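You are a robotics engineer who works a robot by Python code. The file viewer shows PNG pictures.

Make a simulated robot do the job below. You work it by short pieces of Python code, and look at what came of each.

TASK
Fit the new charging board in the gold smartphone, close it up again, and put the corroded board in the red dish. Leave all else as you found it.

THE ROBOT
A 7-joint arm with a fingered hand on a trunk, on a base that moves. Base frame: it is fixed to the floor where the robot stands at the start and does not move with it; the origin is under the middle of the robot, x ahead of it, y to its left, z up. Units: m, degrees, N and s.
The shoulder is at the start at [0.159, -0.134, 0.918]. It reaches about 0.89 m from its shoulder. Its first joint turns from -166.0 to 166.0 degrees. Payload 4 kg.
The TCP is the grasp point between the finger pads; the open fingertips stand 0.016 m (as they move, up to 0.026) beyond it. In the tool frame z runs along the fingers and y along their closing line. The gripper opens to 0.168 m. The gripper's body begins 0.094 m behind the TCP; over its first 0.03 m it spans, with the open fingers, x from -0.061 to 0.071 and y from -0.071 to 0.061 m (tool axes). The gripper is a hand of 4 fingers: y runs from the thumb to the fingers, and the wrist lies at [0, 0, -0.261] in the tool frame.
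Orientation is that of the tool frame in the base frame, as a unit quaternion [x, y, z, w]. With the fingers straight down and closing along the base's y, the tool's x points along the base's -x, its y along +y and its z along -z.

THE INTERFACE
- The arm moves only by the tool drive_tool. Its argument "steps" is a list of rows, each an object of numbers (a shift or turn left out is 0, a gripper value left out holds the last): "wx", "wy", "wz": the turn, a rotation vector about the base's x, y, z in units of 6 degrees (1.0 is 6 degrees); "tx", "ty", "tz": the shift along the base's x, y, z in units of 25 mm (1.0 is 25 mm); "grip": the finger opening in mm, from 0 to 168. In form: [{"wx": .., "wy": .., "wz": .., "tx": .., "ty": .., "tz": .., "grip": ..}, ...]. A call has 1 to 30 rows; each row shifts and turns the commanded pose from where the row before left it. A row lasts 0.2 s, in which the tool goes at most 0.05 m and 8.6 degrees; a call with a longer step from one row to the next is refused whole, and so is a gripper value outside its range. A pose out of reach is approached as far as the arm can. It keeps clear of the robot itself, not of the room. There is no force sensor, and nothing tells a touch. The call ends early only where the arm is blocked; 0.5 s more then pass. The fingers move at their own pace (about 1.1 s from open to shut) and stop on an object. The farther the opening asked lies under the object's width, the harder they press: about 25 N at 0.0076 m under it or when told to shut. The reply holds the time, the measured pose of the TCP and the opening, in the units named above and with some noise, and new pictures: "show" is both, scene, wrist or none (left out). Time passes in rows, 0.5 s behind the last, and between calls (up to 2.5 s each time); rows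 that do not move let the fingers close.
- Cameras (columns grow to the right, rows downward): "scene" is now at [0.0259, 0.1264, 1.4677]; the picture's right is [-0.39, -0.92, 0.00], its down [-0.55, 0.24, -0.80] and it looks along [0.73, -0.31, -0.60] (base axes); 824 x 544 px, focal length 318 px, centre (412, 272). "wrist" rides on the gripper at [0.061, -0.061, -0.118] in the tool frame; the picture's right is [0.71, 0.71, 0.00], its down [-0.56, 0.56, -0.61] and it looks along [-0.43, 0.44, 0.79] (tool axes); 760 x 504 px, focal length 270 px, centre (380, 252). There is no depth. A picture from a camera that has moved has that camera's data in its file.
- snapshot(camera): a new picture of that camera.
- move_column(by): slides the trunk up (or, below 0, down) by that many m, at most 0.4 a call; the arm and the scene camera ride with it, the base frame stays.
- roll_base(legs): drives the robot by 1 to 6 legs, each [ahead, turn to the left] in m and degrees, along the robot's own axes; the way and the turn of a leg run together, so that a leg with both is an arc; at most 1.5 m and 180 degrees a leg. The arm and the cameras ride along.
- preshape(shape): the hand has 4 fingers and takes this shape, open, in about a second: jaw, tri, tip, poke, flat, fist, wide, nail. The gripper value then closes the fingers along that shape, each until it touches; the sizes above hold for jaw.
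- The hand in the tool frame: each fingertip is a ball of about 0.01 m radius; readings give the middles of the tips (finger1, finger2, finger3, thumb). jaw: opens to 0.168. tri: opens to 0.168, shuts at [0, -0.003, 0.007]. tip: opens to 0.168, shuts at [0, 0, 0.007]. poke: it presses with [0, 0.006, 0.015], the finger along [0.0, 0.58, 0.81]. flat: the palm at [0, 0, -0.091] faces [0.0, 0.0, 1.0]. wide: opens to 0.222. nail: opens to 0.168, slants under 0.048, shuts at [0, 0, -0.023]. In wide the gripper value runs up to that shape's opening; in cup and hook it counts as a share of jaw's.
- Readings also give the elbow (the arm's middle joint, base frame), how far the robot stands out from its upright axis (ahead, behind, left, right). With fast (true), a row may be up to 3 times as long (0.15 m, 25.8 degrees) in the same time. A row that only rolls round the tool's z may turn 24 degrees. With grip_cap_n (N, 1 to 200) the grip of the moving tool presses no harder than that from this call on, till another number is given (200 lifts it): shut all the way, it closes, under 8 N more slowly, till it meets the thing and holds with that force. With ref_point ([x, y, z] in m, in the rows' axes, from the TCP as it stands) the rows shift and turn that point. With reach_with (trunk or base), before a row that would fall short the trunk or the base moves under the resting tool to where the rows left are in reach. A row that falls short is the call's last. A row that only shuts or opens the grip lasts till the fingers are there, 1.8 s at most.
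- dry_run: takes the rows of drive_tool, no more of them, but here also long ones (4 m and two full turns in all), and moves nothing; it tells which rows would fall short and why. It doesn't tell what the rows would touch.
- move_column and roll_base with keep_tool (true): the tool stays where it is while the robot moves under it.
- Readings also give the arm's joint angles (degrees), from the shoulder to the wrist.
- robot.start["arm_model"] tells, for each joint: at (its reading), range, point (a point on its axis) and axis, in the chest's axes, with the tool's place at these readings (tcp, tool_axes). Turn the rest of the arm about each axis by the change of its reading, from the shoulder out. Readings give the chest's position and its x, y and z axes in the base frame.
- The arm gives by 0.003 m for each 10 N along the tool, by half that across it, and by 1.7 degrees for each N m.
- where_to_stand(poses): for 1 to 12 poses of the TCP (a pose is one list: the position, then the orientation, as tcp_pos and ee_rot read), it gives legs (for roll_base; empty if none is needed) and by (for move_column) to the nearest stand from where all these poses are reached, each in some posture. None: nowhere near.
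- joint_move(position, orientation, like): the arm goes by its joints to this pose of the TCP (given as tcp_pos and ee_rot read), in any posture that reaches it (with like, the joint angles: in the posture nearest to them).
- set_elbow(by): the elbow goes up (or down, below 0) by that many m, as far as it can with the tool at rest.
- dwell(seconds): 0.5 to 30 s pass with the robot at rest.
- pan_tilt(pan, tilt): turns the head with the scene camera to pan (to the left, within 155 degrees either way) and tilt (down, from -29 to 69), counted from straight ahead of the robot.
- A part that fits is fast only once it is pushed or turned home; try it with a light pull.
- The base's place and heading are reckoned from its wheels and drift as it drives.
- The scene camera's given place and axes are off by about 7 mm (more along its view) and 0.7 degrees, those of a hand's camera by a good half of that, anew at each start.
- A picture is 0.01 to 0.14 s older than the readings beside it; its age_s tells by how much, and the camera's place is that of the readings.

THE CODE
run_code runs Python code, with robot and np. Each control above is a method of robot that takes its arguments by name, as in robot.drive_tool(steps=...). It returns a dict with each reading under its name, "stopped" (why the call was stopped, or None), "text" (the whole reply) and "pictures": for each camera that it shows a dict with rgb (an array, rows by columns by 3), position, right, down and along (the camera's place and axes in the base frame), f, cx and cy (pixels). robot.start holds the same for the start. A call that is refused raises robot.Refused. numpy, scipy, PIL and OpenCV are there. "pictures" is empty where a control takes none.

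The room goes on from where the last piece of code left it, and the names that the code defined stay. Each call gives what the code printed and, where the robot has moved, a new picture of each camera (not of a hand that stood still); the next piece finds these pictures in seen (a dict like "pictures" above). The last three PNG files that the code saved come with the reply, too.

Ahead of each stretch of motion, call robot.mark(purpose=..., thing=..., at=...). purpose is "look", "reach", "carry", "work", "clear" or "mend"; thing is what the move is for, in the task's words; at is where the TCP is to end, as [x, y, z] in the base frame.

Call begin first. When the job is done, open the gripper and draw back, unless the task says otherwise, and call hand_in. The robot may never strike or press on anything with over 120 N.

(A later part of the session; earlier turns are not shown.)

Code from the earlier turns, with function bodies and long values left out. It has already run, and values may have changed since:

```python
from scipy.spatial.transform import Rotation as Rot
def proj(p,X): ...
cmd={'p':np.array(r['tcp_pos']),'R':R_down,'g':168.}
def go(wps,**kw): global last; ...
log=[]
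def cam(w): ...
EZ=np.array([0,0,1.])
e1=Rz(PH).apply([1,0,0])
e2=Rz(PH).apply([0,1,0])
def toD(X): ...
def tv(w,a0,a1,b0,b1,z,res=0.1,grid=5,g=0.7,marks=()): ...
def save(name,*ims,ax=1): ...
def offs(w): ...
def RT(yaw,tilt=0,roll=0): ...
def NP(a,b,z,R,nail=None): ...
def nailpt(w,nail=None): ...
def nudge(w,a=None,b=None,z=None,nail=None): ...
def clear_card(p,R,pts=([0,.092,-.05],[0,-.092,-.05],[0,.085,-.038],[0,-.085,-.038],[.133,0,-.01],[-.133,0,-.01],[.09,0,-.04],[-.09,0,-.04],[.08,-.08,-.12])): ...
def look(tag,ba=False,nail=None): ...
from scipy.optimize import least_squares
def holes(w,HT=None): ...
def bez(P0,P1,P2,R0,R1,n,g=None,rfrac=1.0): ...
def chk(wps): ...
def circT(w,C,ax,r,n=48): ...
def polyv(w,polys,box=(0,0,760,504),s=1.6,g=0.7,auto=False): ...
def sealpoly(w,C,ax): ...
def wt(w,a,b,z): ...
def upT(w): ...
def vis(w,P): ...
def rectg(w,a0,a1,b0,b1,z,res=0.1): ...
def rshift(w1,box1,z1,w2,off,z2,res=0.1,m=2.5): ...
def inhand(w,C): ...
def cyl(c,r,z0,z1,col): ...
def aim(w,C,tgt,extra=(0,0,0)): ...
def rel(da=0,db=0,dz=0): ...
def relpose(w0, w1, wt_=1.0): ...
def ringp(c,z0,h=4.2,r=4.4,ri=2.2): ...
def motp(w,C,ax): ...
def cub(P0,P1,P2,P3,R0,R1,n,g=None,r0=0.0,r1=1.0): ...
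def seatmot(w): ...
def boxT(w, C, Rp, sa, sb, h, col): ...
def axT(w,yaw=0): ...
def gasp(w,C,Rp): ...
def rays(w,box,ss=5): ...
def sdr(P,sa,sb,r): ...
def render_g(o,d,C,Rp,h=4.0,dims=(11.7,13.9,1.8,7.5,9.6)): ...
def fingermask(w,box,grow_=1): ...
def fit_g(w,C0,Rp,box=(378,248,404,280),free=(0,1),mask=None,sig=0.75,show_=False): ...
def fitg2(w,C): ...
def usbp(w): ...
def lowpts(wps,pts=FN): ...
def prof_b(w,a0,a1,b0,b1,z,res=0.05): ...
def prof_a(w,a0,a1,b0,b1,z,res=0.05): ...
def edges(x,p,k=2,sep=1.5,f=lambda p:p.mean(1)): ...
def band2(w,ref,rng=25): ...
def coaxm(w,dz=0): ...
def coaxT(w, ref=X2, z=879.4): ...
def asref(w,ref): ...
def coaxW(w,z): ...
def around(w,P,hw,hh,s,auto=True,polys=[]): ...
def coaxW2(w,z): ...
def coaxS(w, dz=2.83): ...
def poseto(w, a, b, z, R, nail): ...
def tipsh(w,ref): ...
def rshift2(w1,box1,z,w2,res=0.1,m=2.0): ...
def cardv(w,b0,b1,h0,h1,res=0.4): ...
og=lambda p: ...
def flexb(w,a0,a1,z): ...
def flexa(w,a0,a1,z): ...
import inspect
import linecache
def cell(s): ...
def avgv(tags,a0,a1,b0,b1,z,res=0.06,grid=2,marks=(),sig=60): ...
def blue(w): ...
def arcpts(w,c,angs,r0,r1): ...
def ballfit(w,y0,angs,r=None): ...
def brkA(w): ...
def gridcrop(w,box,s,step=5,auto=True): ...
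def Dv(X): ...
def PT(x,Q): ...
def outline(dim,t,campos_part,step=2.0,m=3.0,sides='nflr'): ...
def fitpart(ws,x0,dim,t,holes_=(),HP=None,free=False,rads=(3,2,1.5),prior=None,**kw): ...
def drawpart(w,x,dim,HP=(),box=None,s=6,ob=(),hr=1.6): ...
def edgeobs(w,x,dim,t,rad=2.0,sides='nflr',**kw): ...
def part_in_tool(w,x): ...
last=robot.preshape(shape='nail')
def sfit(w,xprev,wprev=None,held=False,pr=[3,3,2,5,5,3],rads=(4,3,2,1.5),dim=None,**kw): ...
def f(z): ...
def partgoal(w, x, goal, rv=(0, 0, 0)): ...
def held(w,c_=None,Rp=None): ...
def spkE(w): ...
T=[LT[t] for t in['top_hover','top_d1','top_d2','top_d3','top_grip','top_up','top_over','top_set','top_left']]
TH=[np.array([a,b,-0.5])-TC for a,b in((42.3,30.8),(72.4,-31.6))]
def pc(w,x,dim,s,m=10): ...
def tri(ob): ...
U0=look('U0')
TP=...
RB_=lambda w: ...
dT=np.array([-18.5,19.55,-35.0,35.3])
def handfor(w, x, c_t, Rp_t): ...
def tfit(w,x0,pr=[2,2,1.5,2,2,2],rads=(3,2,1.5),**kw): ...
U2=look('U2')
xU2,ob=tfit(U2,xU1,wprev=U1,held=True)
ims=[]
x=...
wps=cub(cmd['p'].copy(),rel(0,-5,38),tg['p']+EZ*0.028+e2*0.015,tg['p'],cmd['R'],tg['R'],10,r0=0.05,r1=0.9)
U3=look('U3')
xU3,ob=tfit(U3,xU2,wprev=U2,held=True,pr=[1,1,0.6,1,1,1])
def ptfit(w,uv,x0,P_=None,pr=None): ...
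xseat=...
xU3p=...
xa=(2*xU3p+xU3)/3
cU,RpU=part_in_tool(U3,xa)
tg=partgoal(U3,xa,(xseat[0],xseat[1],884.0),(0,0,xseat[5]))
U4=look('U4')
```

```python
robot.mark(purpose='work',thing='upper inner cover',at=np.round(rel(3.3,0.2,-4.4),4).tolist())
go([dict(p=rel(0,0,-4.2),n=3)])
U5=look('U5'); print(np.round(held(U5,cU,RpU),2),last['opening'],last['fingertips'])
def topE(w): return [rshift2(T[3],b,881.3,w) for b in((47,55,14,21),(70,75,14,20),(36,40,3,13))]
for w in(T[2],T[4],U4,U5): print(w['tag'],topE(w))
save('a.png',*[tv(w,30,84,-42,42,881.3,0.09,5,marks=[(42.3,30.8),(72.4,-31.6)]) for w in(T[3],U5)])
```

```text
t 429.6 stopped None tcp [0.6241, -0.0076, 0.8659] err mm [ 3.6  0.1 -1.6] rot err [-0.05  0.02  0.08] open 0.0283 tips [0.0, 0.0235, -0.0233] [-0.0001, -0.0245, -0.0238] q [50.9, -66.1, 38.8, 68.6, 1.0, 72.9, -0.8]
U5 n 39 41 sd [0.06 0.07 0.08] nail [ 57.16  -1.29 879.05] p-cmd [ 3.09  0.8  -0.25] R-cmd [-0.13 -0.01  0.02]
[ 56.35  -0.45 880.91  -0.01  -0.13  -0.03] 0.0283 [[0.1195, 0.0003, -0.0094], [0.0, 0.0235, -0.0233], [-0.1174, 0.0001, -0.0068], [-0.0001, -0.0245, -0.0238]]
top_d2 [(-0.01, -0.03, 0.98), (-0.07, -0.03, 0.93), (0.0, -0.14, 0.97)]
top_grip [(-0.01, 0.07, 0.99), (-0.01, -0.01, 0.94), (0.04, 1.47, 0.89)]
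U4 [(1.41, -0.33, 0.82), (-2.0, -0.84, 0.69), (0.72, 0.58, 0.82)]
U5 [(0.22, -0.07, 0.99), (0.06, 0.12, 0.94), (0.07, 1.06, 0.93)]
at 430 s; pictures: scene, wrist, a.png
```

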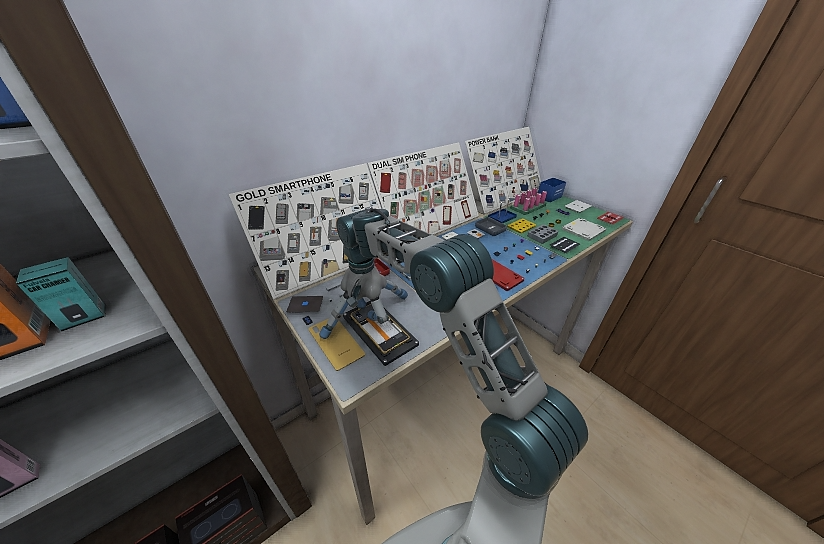

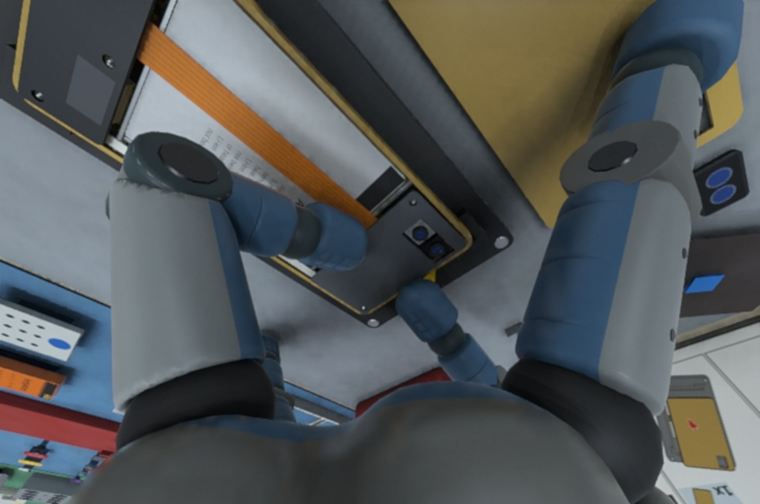

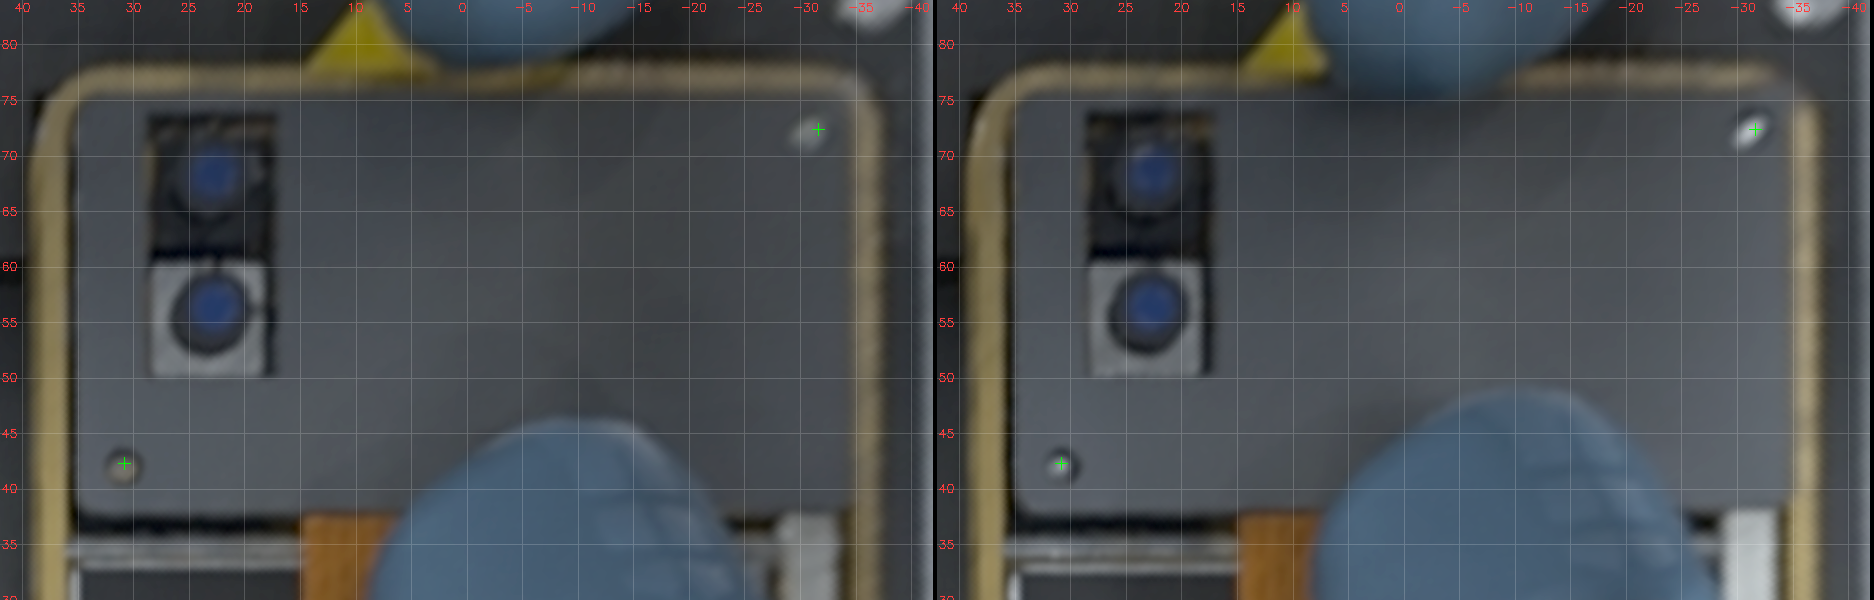

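```python
p0=cmd['p'].copy()
go([dict(p=rel(0,0,0.8),g=34,n=1),dict(n=1),dict(p=rel(0,0,6.5),n=2)],grip_cap_n=1.2)
U6=look('U6'); print(topE(U6))
p1=nudge(U6,56,-1,879.8)
go([dict(p=p1+EZ*0.004,g=17,n=1),dict(n=2),dict(p=p1,n=2),dict(p=p1-EZ*0.0055,n=3)])
U7=look('U7'); print(topE(U7),last['opening'],last['fingertips'])
save('a.png',*[tv(w,30,84,-42,42,881.3,0.14,5,marks=[(42.3,30.8),(72.4,-31.6)]) for w in(T[1],U6,U7)])
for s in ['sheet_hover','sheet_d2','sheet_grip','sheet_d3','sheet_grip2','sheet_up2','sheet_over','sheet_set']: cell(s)
```

```text
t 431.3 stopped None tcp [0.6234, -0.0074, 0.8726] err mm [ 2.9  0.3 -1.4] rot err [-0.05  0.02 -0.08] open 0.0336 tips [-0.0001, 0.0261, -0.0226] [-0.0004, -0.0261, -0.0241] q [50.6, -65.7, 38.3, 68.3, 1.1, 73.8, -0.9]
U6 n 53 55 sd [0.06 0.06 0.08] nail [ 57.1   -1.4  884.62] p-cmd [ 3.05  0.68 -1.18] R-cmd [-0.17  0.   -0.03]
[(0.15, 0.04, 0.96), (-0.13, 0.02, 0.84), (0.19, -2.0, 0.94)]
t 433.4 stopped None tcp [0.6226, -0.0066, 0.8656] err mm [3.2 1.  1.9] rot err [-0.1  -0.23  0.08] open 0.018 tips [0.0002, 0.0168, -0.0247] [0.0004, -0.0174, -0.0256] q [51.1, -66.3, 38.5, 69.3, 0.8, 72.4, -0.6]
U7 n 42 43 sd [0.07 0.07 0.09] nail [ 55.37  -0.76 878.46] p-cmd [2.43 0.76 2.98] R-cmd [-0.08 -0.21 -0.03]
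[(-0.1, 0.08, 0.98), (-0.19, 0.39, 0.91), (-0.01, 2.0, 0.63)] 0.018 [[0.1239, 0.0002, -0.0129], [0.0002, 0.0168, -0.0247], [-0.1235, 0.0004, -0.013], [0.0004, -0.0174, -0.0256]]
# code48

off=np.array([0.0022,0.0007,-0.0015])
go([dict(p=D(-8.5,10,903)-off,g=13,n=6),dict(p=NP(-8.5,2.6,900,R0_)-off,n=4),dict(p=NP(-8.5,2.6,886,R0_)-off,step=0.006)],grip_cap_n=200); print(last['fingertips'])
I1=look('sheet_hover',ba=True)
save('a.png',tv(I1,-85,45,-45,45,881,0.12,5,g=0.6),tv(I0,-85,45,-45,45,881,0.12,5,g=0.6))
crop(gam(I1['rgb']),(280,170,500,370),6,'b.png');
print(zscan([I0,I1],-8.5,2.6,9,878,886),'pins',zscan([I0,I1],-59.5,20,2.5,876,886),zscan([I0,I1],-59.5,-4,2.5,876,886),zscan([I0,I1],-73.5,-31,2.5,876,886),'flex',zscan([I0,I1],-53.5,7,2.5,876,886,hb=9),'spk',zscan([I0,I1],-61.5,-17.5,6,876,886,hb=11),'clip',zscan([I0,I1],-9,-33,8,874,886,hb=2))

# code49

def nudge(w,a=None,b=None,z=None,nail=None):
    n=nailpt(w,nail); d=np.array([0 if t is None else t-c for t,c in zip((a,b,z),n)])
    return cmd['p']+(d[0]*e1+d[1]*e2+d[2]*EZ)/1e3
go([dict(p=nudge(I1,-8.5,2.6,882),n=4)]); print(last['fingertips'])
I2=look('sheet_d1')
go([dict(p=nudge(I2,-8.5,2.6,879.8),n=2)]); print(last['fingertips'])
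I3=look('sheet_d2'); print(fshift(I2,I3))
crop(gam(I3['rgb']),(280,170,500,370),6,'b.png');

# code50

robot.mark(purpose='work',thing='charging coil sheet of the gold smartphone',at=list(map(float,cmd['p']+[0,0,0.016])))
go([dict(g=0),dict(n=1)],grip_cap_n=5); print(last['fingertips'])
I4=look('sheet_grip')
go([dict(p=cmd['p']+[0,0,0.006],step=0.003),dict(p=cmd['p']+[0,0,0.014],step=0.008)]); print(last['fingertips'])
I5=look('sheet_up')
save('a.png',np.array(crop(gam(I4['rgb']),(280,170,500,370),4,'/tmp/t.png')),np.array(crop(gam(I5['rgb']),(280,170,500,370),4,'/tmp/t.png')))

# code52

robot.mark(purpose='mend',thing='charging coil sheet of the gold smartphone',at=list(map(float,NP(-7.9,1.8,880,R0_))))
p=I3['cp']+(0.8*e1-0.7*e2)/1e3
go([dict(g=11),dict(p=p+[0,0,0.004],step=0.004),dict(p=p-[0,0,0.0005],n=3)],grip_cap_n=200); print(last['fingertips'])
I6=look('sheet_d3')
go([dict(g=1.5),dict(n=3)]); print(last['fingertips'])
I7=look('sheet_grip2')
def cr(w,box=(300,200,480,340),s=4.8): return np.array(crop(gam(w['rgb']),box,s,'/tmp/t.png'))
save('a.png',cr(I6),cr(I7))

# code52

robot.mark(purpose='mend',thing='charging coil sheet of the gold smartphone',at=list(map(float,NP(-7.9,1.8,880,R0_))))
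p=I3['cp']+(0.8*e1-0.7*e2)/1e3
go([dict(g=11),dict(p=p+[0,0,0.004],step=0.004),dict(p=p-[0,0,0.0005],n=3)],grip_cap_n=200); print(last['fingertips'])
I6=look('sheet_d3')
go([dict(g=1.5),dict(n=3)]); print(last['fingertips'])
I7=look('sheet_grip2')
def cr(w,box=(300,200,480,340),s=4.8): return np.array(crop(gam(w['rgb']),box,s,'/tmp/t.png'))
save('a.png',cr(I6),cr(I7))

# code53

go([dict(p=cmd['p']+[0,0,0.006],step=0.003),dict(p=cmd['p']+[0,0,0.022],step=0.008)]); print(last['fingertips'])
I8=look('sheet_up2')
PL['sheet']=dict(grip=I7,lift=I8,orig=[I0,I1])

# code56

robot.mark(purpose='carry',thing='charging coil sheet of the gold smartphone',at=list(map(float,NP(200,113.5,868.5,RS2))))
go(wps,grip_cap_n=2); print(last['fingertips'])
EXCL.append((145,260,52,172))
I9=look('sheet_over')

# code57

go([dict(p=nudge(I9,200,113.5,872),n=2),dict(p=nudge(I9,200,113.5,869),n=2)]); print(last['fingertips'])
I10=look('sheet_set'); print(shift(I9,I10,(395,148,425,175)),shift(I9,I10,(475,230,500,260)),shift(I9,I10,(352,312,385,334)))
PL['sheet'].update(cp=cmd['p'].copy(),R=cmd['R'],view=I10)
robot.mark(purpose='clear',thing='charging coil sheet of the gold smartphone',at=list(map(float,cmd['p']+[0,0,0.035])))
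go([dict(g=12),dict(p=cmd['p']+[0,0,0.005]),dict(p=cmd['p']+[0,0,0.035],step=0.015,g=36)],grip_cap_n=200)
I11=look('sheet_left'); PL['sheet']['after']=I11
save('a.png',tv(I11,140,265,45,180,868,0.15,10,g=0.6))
at 433 s; pictures: scene, wrist, a.png
```

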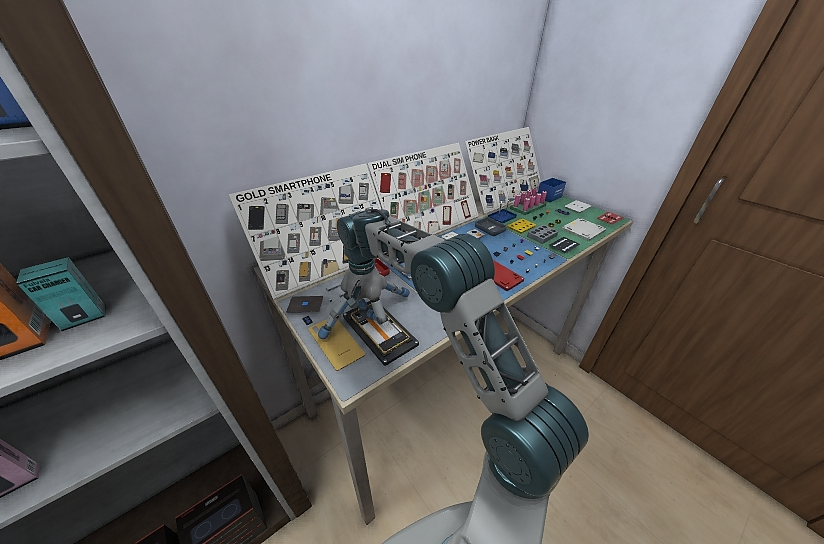

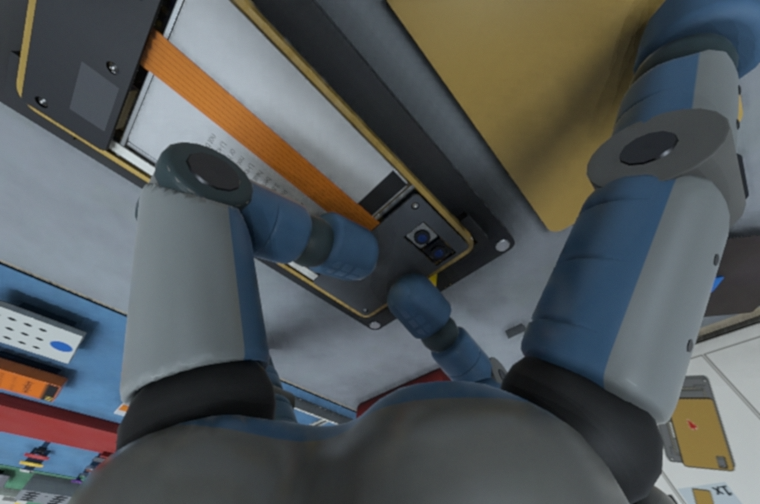

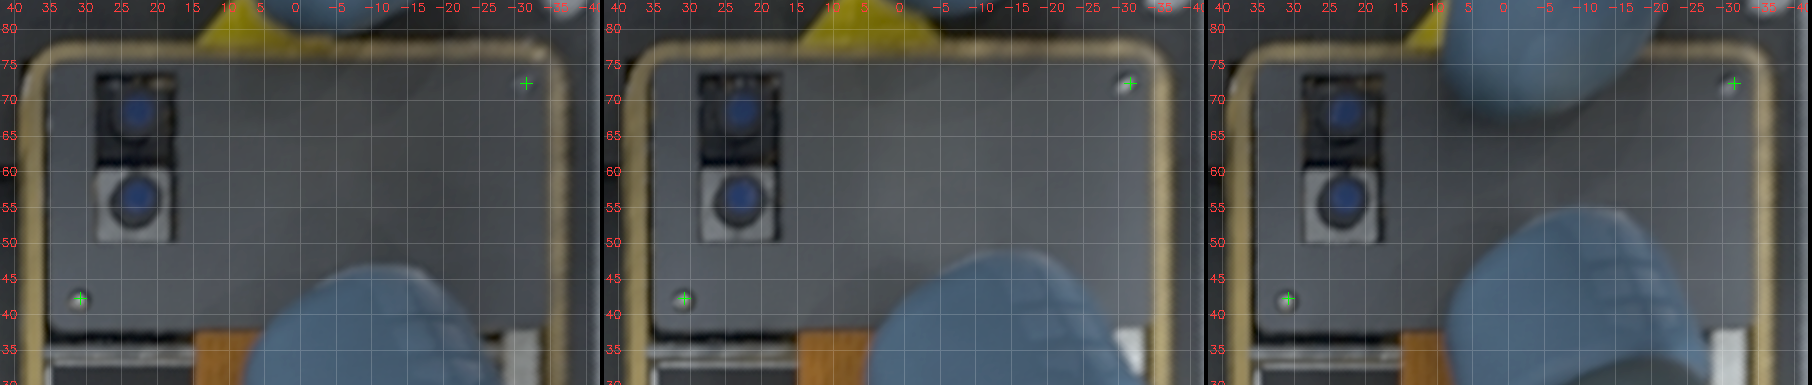

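```python
LT={w['tag']:w for w in log}
I=[LT[t] for t in['inside0','sheet_hover','sheet_d1','sheet_d2','sheet_grip','sheet_up','sheet_d3','sheet_grip2','sheet_up2','sheet_over','sheet_set','sheet_left']]
for w in I: print(w['tag'],np.round(nailpt(w),2),np.round(offs(w)*1e3,2),w['opening'],w['tips'][[1,3]].tolist())
save('a.png',tv(I[1],-60,42,-42,42,880.5,0.12,5),tv(I[11],140,262,50,178,868,0.15,10,g=0.6))
save('b.png',gridcrop(I[8],(260,130,520,350),3.6,10),gridcrop(I[9],(260,130,520,350),3.6,10))
save('c.png',*[polyv(w,[],(340,215,440,315),4.7,auto=True) for w in(I[3],I[4],I[6],I[7])])
```

```text
inside0 [ -8.21  19.16 924.19] [ 3.78  0.68 -1.41] 0.1675 [[0.0002, 0.0933, 0.0073], [-0.0001, -0.0933, 0.0076]]
sheet_hover [ -8.7    2.37 885.69] [ 2.09  0.4  -1.81] 0.0137 [[0.0001, 0.0153, -0.0267], [-0.0004, -0.0127, -0.026]]
sheet_d1 [ -8.14   2.82 882.25] [ 1.98  0.46 -1.49] 0.0134 [[-0.0001, 0.0169, -0.0243], [0.0002, -0.016, -0.0239]]
sheet_d2 [ -8.29   2.48 880.13] [ 1.81  0.21 -1.07] 0.0134 [[-0.0001, 0.0169, -0.0243], [0.0002, -0.016, -0.0239]]
sheet_grip [ -7.8    3.66 880.78] [ 2.02  1.48 -0.42] 0.0001 [[0.0001, 0.0085, -0.0244], [0.0005, -0.0073, -0.0246]]
sheet_up [ -7.98   2.09 893.  ] [ 2.22 -0.08 -2.2 ] 0.0001 [[-0.0001, 0.008, -0.0245], [0.0005, -0.0073, -0.0246]]
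sheet_d3 [ -7.84   1.97 879.17] [ 1.42  0.32 -1.53] 0.0103 [[0.0002, 0.0155, -0.023], [0.0002, -0.0147, -0.0245]]
sheet_grip2 [ -7.06   2.56 879.22] [ 2.04  1.09 -1.48] 0.0035 [[0.0002, 0.0113, -0.0223], [0.0003, -0.0113, -0.0224]]
sheet_up2 [ -8.21   1.46 900.64] [ 1.21 -0.27 -2.06] 0.0029 [[0.0002, 0.0113, -0.0223], [0.0003, -0.0113, -0.0224]]
sheet_over [201.56 115.56 875.25] [ 2.8   3.34 -2.25] 0.0024 [[-0.0002, 0.0121, -0.0235], [0.0003, -0.0113, -0.0224]]
sheet_set [198.93 112.08 869.18] [ 2.41  1.66 -2.15] 0.0025 [[-0.0005, 0.0121, -0.0224], [0.0003, -0.0113, -0.0224]]
sheet_left [199.  112.7 904.2] [ 2.27  2.3  -2.14] 0.0358 [[0.0006, 0.0279, -0.023], [0.0003, -0.0285, -0.0231]]
at 433 s; pictures: a.png, b.png, c.png
```

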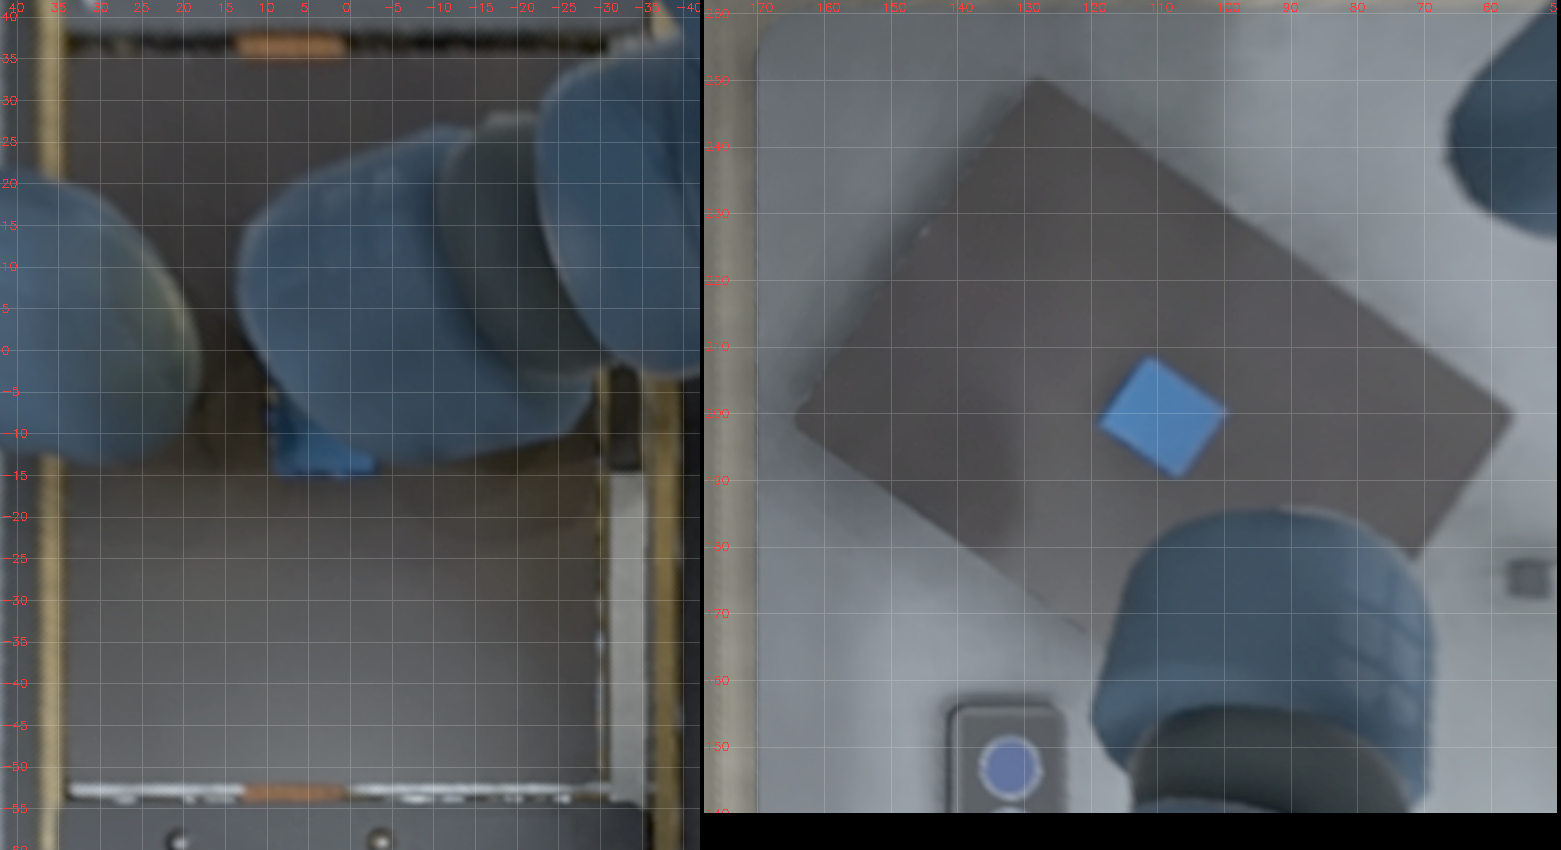

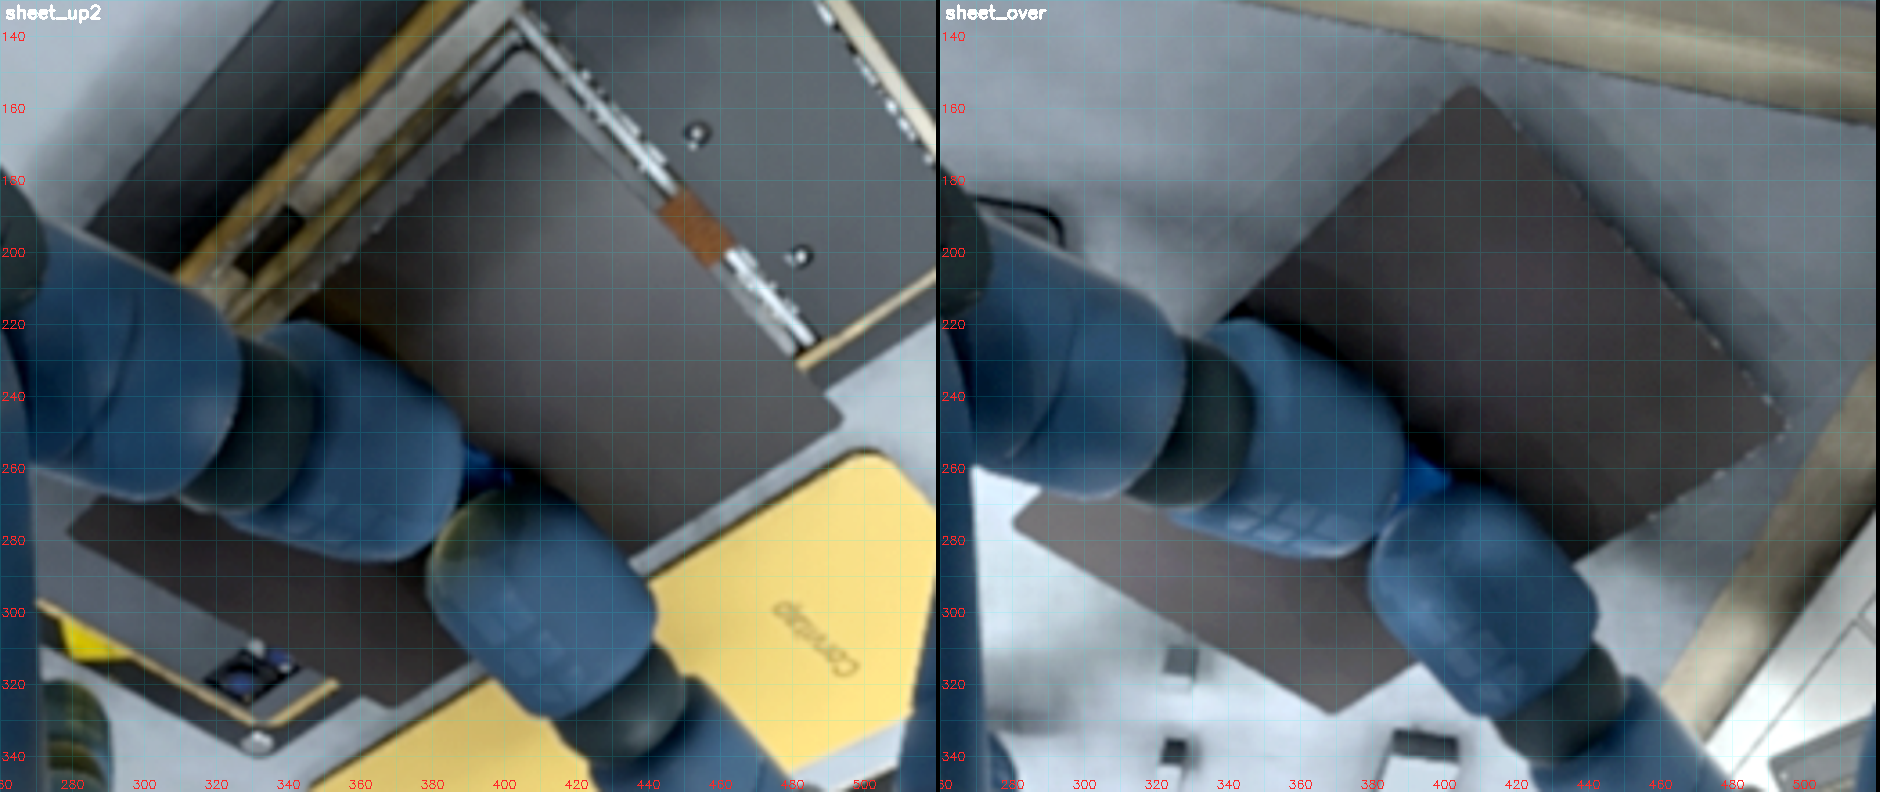

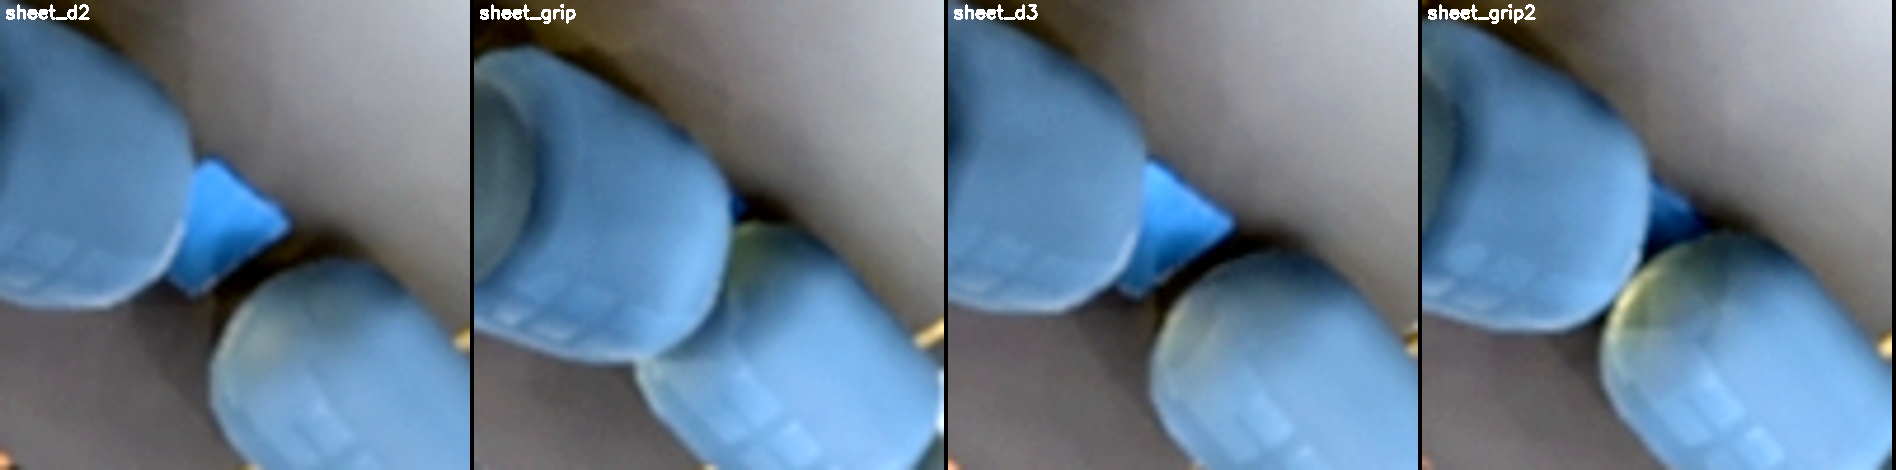

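```python
dH=np.array([-43.65,43.65,-32.1,32.1])
x9,d9,ob9=fitpart([I[9]],[201.5,115,876.5,3,-2.3,-125],dH,1.0,sign=0,rads=(5,4,2,1.5),step=3,m=4)
print(part_in_tool(I[9],x9))
xH,_,obH=fitpart([I[11]],[199.7,110,867.5,0,0,-125],dH,1.0,sign=0,rads=(4,3,2,1.5),step=3,m=4)
ws=[I[11],U0,U2,LT['top_left'],LT['B10'],U3]
xH2,_,obH2=fitpart(ws,xH,dH,1.0,sign=0,rads=(3,2,1.5),step=3,m=4)
print(np.round(PT(xH2,[[dH[i],dH[j],-1] for i in(0,1) for j in(2,3)]),1),Rot.from_rotvec(xH2[3:],degrees=True).as_euler('ZXY',degrees=True))
save('a.png',drawpart(I[9],x9,dH,ob=ob9,s=4),drawpart(I[11],xH2,dH,ob=obH2,s=4.5))
save('b.png',*[drawpart(w,xH2,dH,ob=obH2,s=5) for w in ws[1:4]])
save('c.png',*[drawpart(w,xH2,dH,ob=obH2,s=6) for w in ws[4:]])
```

```text
fit [ 202.01  114.62  875.1    -5.77   -1.37 -125.03] sd [0.07 0.14 0.16 0.15 0.21 0.1 ] n 52 {'n': 5, 'f': 19, 'r': 13, 'l': 15} res 0.1
(array([ -0.5016,   0.9139, -11.6174]), Rotation.from_matrix(array([[-1.    , -0.0048,  0.0081],
                            [-0.0046,  0.9997,  0.024 ],
                            [-0.0083,  0.024 , -0.9997]])))
fit [ 199.28  111.29  869.6    -1.01    1.25 -125.46] sd [0.08 0.28 0.6  0.24 0.75 0.15] n 52 {'n': 2, 'f': 7, 'r': 16, 'l': 27} res 0.1
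fit [ 199.16  110.51  868.79   -0.17    0.98 -125.07] sd [0.1  0.07 0.09 0.13 0.12 0.12] n 259 {'n': 31, 'f': 72, 'r': 47, 'l': 109} res 0.19
[[198.  164.7 868.4]
 [250.5 127.8 867.5]
 [147.8  93.2 868. ]
 [200.3  56.4 867.2]] [-125.0753   -0.7725    0.2414]
at 433 s; pictures: a.png, c.png
```

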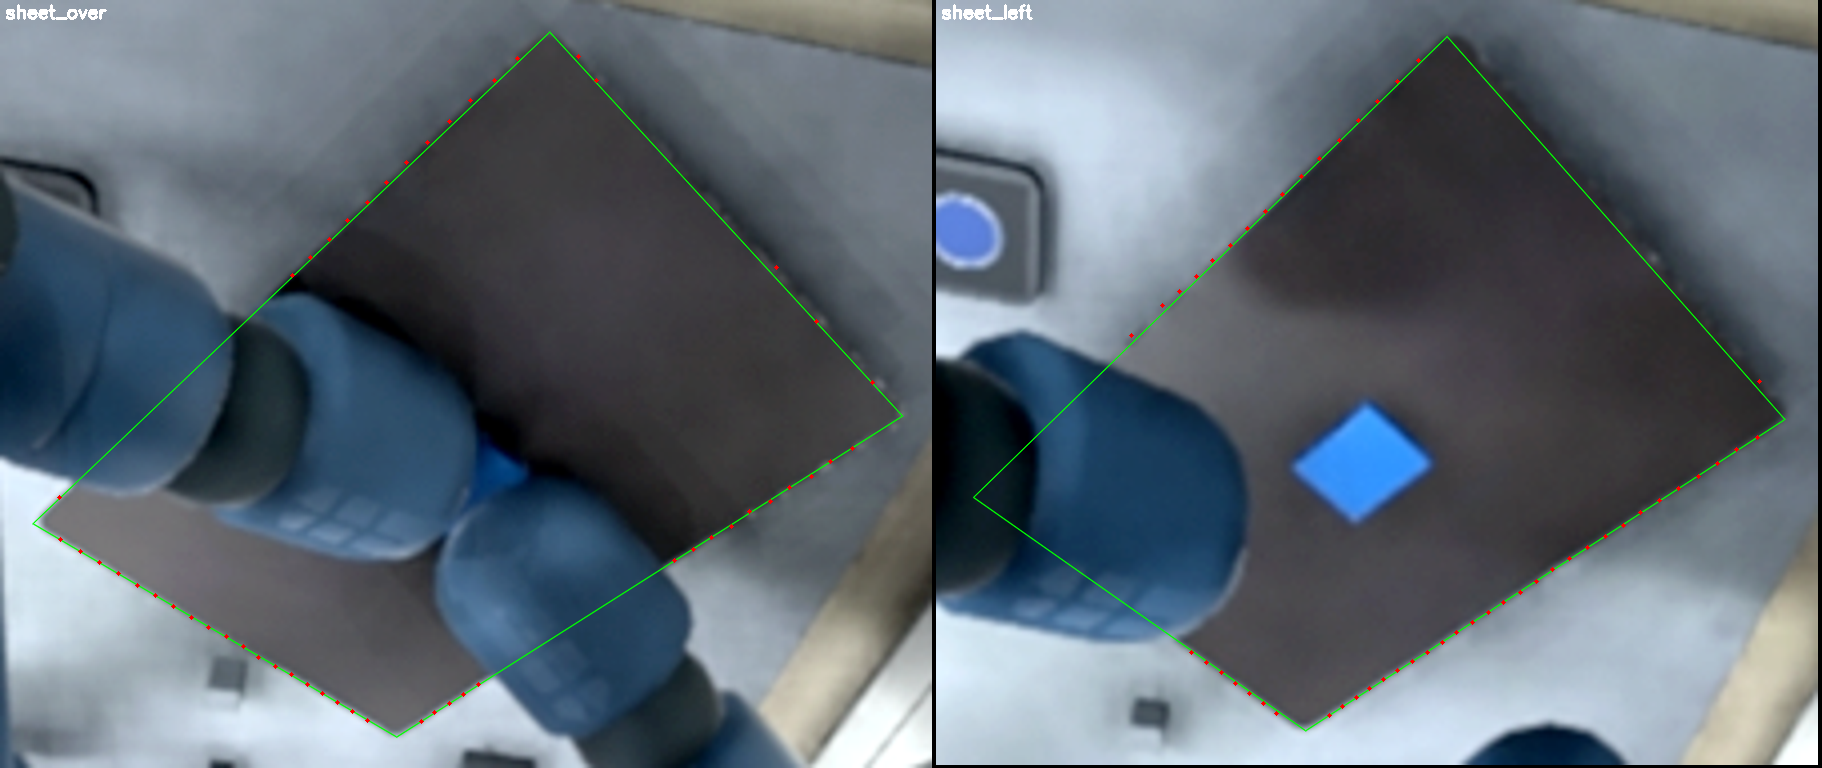

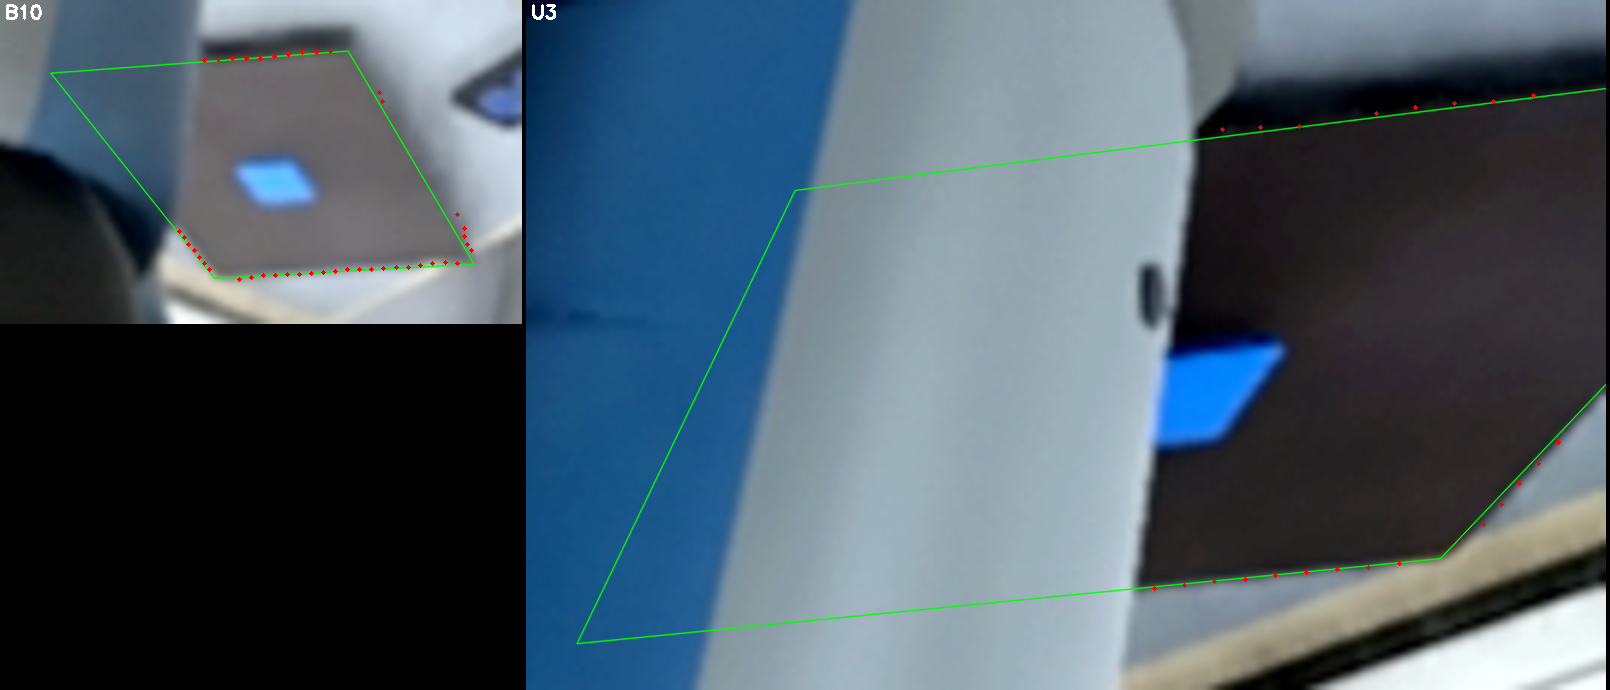

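```python
M0=Rot.from_matrix([[-1,0,0],[0,1,0],[0,0,-1]])
def hfit(w,x0,pr=[2,2,2,1,1,2],rads=(3,2,1.5),**kw):
    x,_,ob=fitpart([w],x0,dH,0.6,sign=0,rads=rads,step=3,m=4,prior=(x0,pr),**kw)
    c_,Rp=part_in_tool(w,x); print('  ',w['tag'],'in tool',np.round(c_,2),np.round((Rp*M0.inv()).as_rotvec(degrees=True),2)); return x,ob
ims=[]
for w in (I[1],I[3],I[6],I[7]):
    x,ob=hfit(w,[-8.65,2.6,880.2,0,0,0],pr=[2,2,2,0.2,0.2,1],rads=(2,1.5)); ims.append(drawpart(w,x,dH,ob=ob,s=4))
x,ob=hfit(I[8],[-8.2,2.4,900.4,0,0,0]); x,ob=hfit(I[9],x9); x,ob=hfit(I[10],x9-[2.6,3.5,6,0,0,0])
xx,dd,_=fitpart([I[0],I[1],I[6]],[-8.65,2.6,880.2,0,0,0],dH,0.6,sign=0,rads=(2,1.5),step=3,m=4,free=True,prior=([-8.65,2.6,880.2,0,0,0],[0.01,0.01,2,0.1,0.1,1]))
save('a.png',ims[2],ims[3])
save('b.png',*[tv(w,-20,4,-10,16,881.0,0.05,2,marks=[(-8.5,2.6)]) for w in(I[0],I[3],I[6])])
```

```text
fit [ -8.44   2.42 881.12  -0.36  -0.08  -0.11] sd [0.05 0.08 0.13 0.15 0.12 0.08] n 63 {'n': 18, 'f': 18, 'r': 11, 'l': 16} res 0.07
   sheet_hover in tool [-0.25  0.06 -7.23] [ 0.2  -0.04  0.03]
fit [ -8.51   2.43 881.07  -0.49  -0.09  -0.06] sd [0.05 0.1  0.13 0.16 0.12 0.09] n 62 {'n': 16, 'f': 18, 'r': 12, 'l': 16} res 0.11
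   sheet_d2 in tool [  0.22  -0.05 -12.74] [ 0.31 -0.05 -0.04]
fit [ -8.29   1.76 881.48  -0.05  -0.01   0.11] sd [0.05 0.22 0.17 0.18 0.13 0.09] n 53 {'n': 17, 'f': 19, 'r': 0, 'l': 17} res 0.05
   sheet_d3 in tool [  0.45  -0.22 -14.11] [-0.1   0.03 -0.18]
fit [ -8.31   1.74 881.91  -0.58  -0.02  -0.02] sd [0.05 0.09 0.13 0.17 0.12 0.09] n 54 {'n': 14, 'f': 13, 'r': 11, 'l': 16} res 0.08
   sheet_grip2 in tool [  1.24  -0.82 -14.5 ] [ 0.45  0.1  -0.07]
fit [ -8.21   1.86 901.47  -4.24  -0.49  -0.21] sd [0.07 0.1  0.15 0.17 0.17 0.11] n 67 {'n': 19, 'f': 17, 'r': 15, 'l': 16} res 0.13
   sheet_up2 in tool [  0.     0.4  -12.64] [ 4.09 -0.4   0.17]
fit [ 202.03  115.07  875.41   -5.82   -1.28 -125.02] sd [0.08 0.16 0.17 0.15 0.23 0.1 ] n 53 {'n': 6, 'f': 19, 'r': 13, 'l': 15} res 0.1
   sheet_over in tool [ -0.15   0.67 -11.95] [ 1.46 -0.48  0.26]
fit [ 199.57  112.    869.59   -5.09    2.45 -125.35] sd [0.09 0.17 0.17 0.16 0.22 0.15] n 50 {'n': 4, 'f': 19, 'r': 11, 'l': 16} res 0.1
   sheet_set in tool [  0.28   0.57 -12.23] [3.89 1.41 0.49]
fit [ -8.65   2.6  879.68  -0.38  -0.07  -0.07 -43.13  45.26 -31.86  33.14] sd [0.01 0.01 0.18 0.22 0.12 0.09 0.04 0.19 0.09 0.12] n 190 {'n': 55, 'f': 57, 'r': 19, 'l': 59} res 0.12
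at 433 s; pictures: a.png, b.png
```

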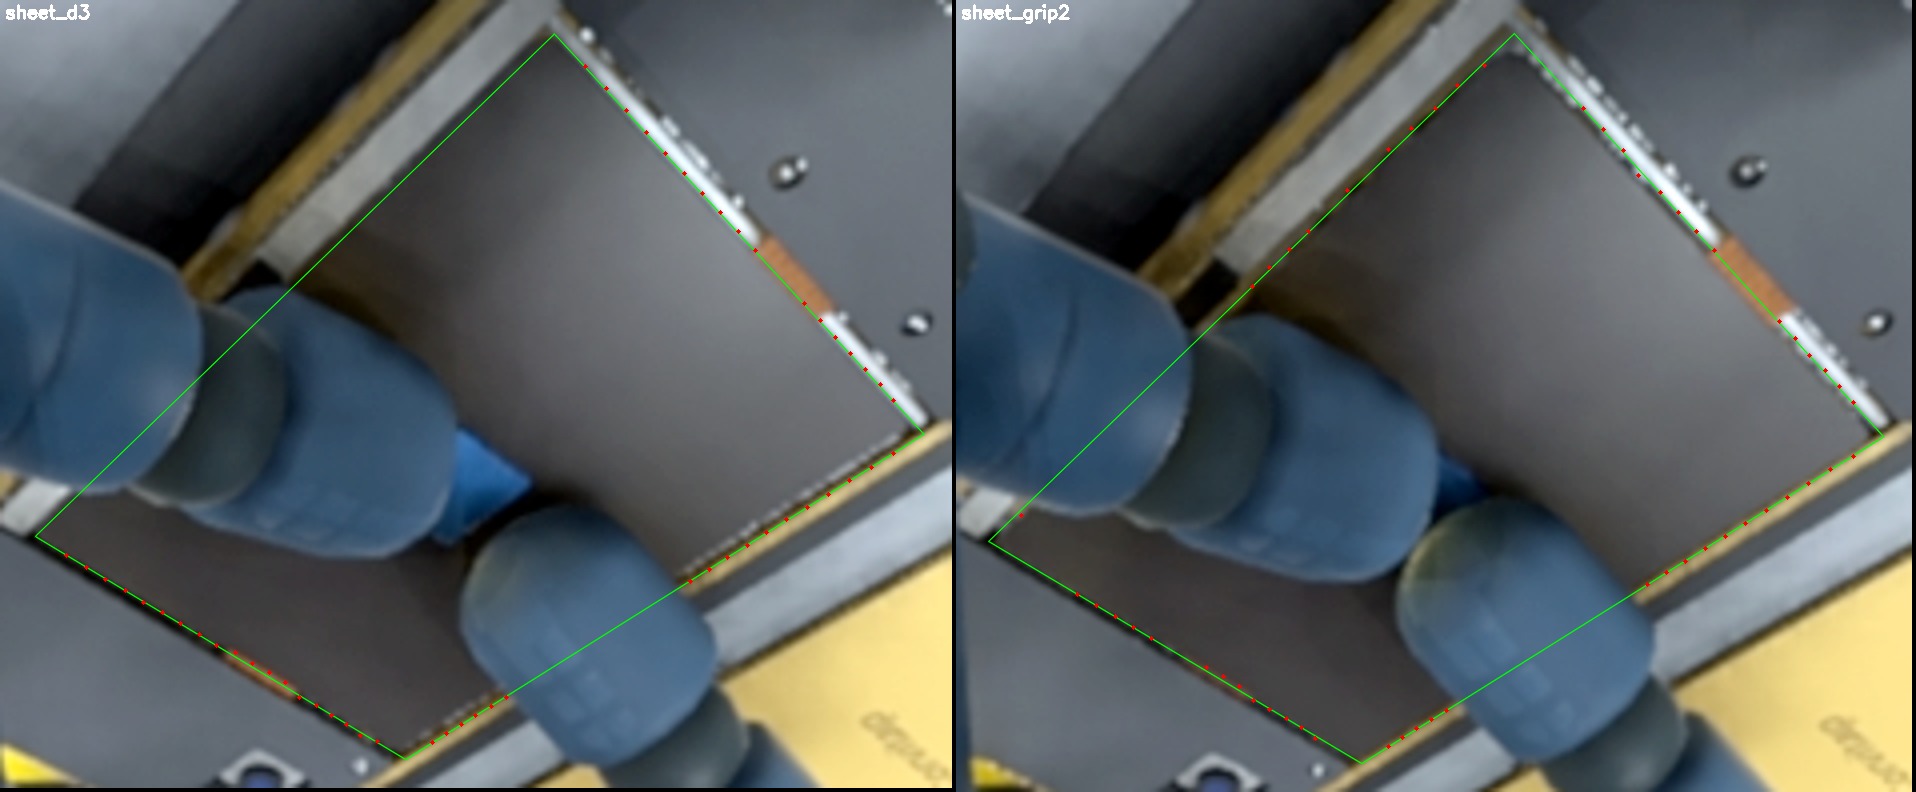

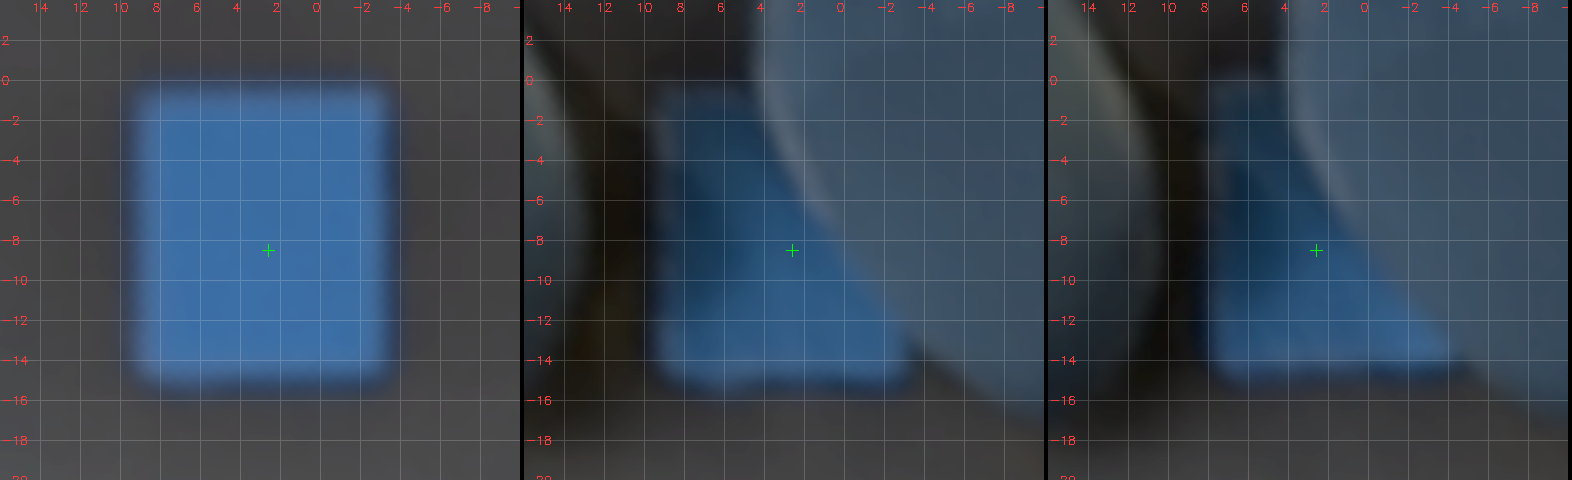

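```python
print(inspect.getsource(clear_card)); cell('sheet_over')
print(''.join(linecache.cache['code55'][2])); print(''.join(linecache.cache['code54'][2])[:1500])
RH=RT(-125.1,2)
o=np.array([2.4,2.0,-2.1])/1e3
ph=NP(199.2,110.2,877,RH)-o
w0=[dict(p=rel(0,0,7),n=1),dict(p=rel(0,0,16),n=1)]
wps=cub(rel(0,0,16),rel(10,5,45),ph+EZ*0.035-e1*0.01,ph,cmd['R'],RH,11,r0=0.0,r1=0.85); wps[1]['g']=11
chk(w0+wps+[dict(p=ph-EZ*0.011,n=2)]); print(lowpts(wps))
```

```text
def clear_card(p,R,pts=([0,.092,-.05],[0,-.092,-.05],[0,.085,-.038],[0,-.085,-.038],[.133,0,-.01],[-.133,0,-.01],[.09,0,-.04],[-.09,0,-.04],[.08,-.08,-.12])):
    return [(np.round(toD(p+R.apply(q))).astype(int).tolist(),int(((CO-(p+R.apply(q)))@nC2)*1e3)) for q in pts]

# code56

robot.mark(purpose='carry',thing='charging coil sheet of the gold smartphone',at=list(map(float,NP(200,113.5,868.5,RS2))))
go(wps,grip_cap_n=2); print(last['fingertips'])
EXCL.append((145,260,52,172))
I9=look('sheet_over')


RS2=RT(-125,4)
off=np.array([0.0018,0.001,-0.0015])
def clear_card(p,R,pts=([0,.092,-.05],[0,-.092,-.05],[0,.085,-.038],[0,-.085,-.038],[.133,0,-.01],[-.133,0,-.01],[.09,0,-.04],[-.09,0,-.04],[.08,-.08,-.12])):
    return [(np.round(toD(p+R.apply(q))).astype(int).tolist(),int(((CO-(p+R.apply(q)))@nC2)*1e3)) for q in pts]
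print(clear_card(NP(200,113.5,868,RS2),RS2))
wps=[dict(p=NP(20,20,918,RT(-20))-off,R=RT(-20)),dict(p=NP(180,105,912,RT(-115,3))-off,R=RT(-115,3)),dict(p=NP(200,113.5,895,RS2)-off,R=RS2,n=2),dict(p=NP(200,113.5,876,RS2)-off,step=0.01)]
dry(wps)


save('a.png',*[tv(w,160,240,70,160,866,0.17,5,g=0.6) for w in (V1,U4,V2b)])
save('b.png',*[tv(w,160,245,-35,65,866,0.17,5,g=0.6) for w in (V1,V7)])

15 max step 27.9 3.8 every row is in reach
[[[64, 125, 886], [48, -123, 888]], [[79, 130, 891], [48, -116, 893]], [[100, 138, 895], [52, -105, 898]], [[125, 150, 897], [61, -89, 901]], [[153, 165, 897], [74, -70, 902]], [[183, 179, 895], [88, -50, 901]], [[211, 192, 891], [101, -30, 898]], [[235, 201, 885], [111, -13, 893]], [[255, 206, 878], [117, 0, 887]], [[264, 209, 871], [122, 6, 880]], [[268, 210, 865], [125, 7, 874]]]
at 433 s; pictures: scene, wrist
```

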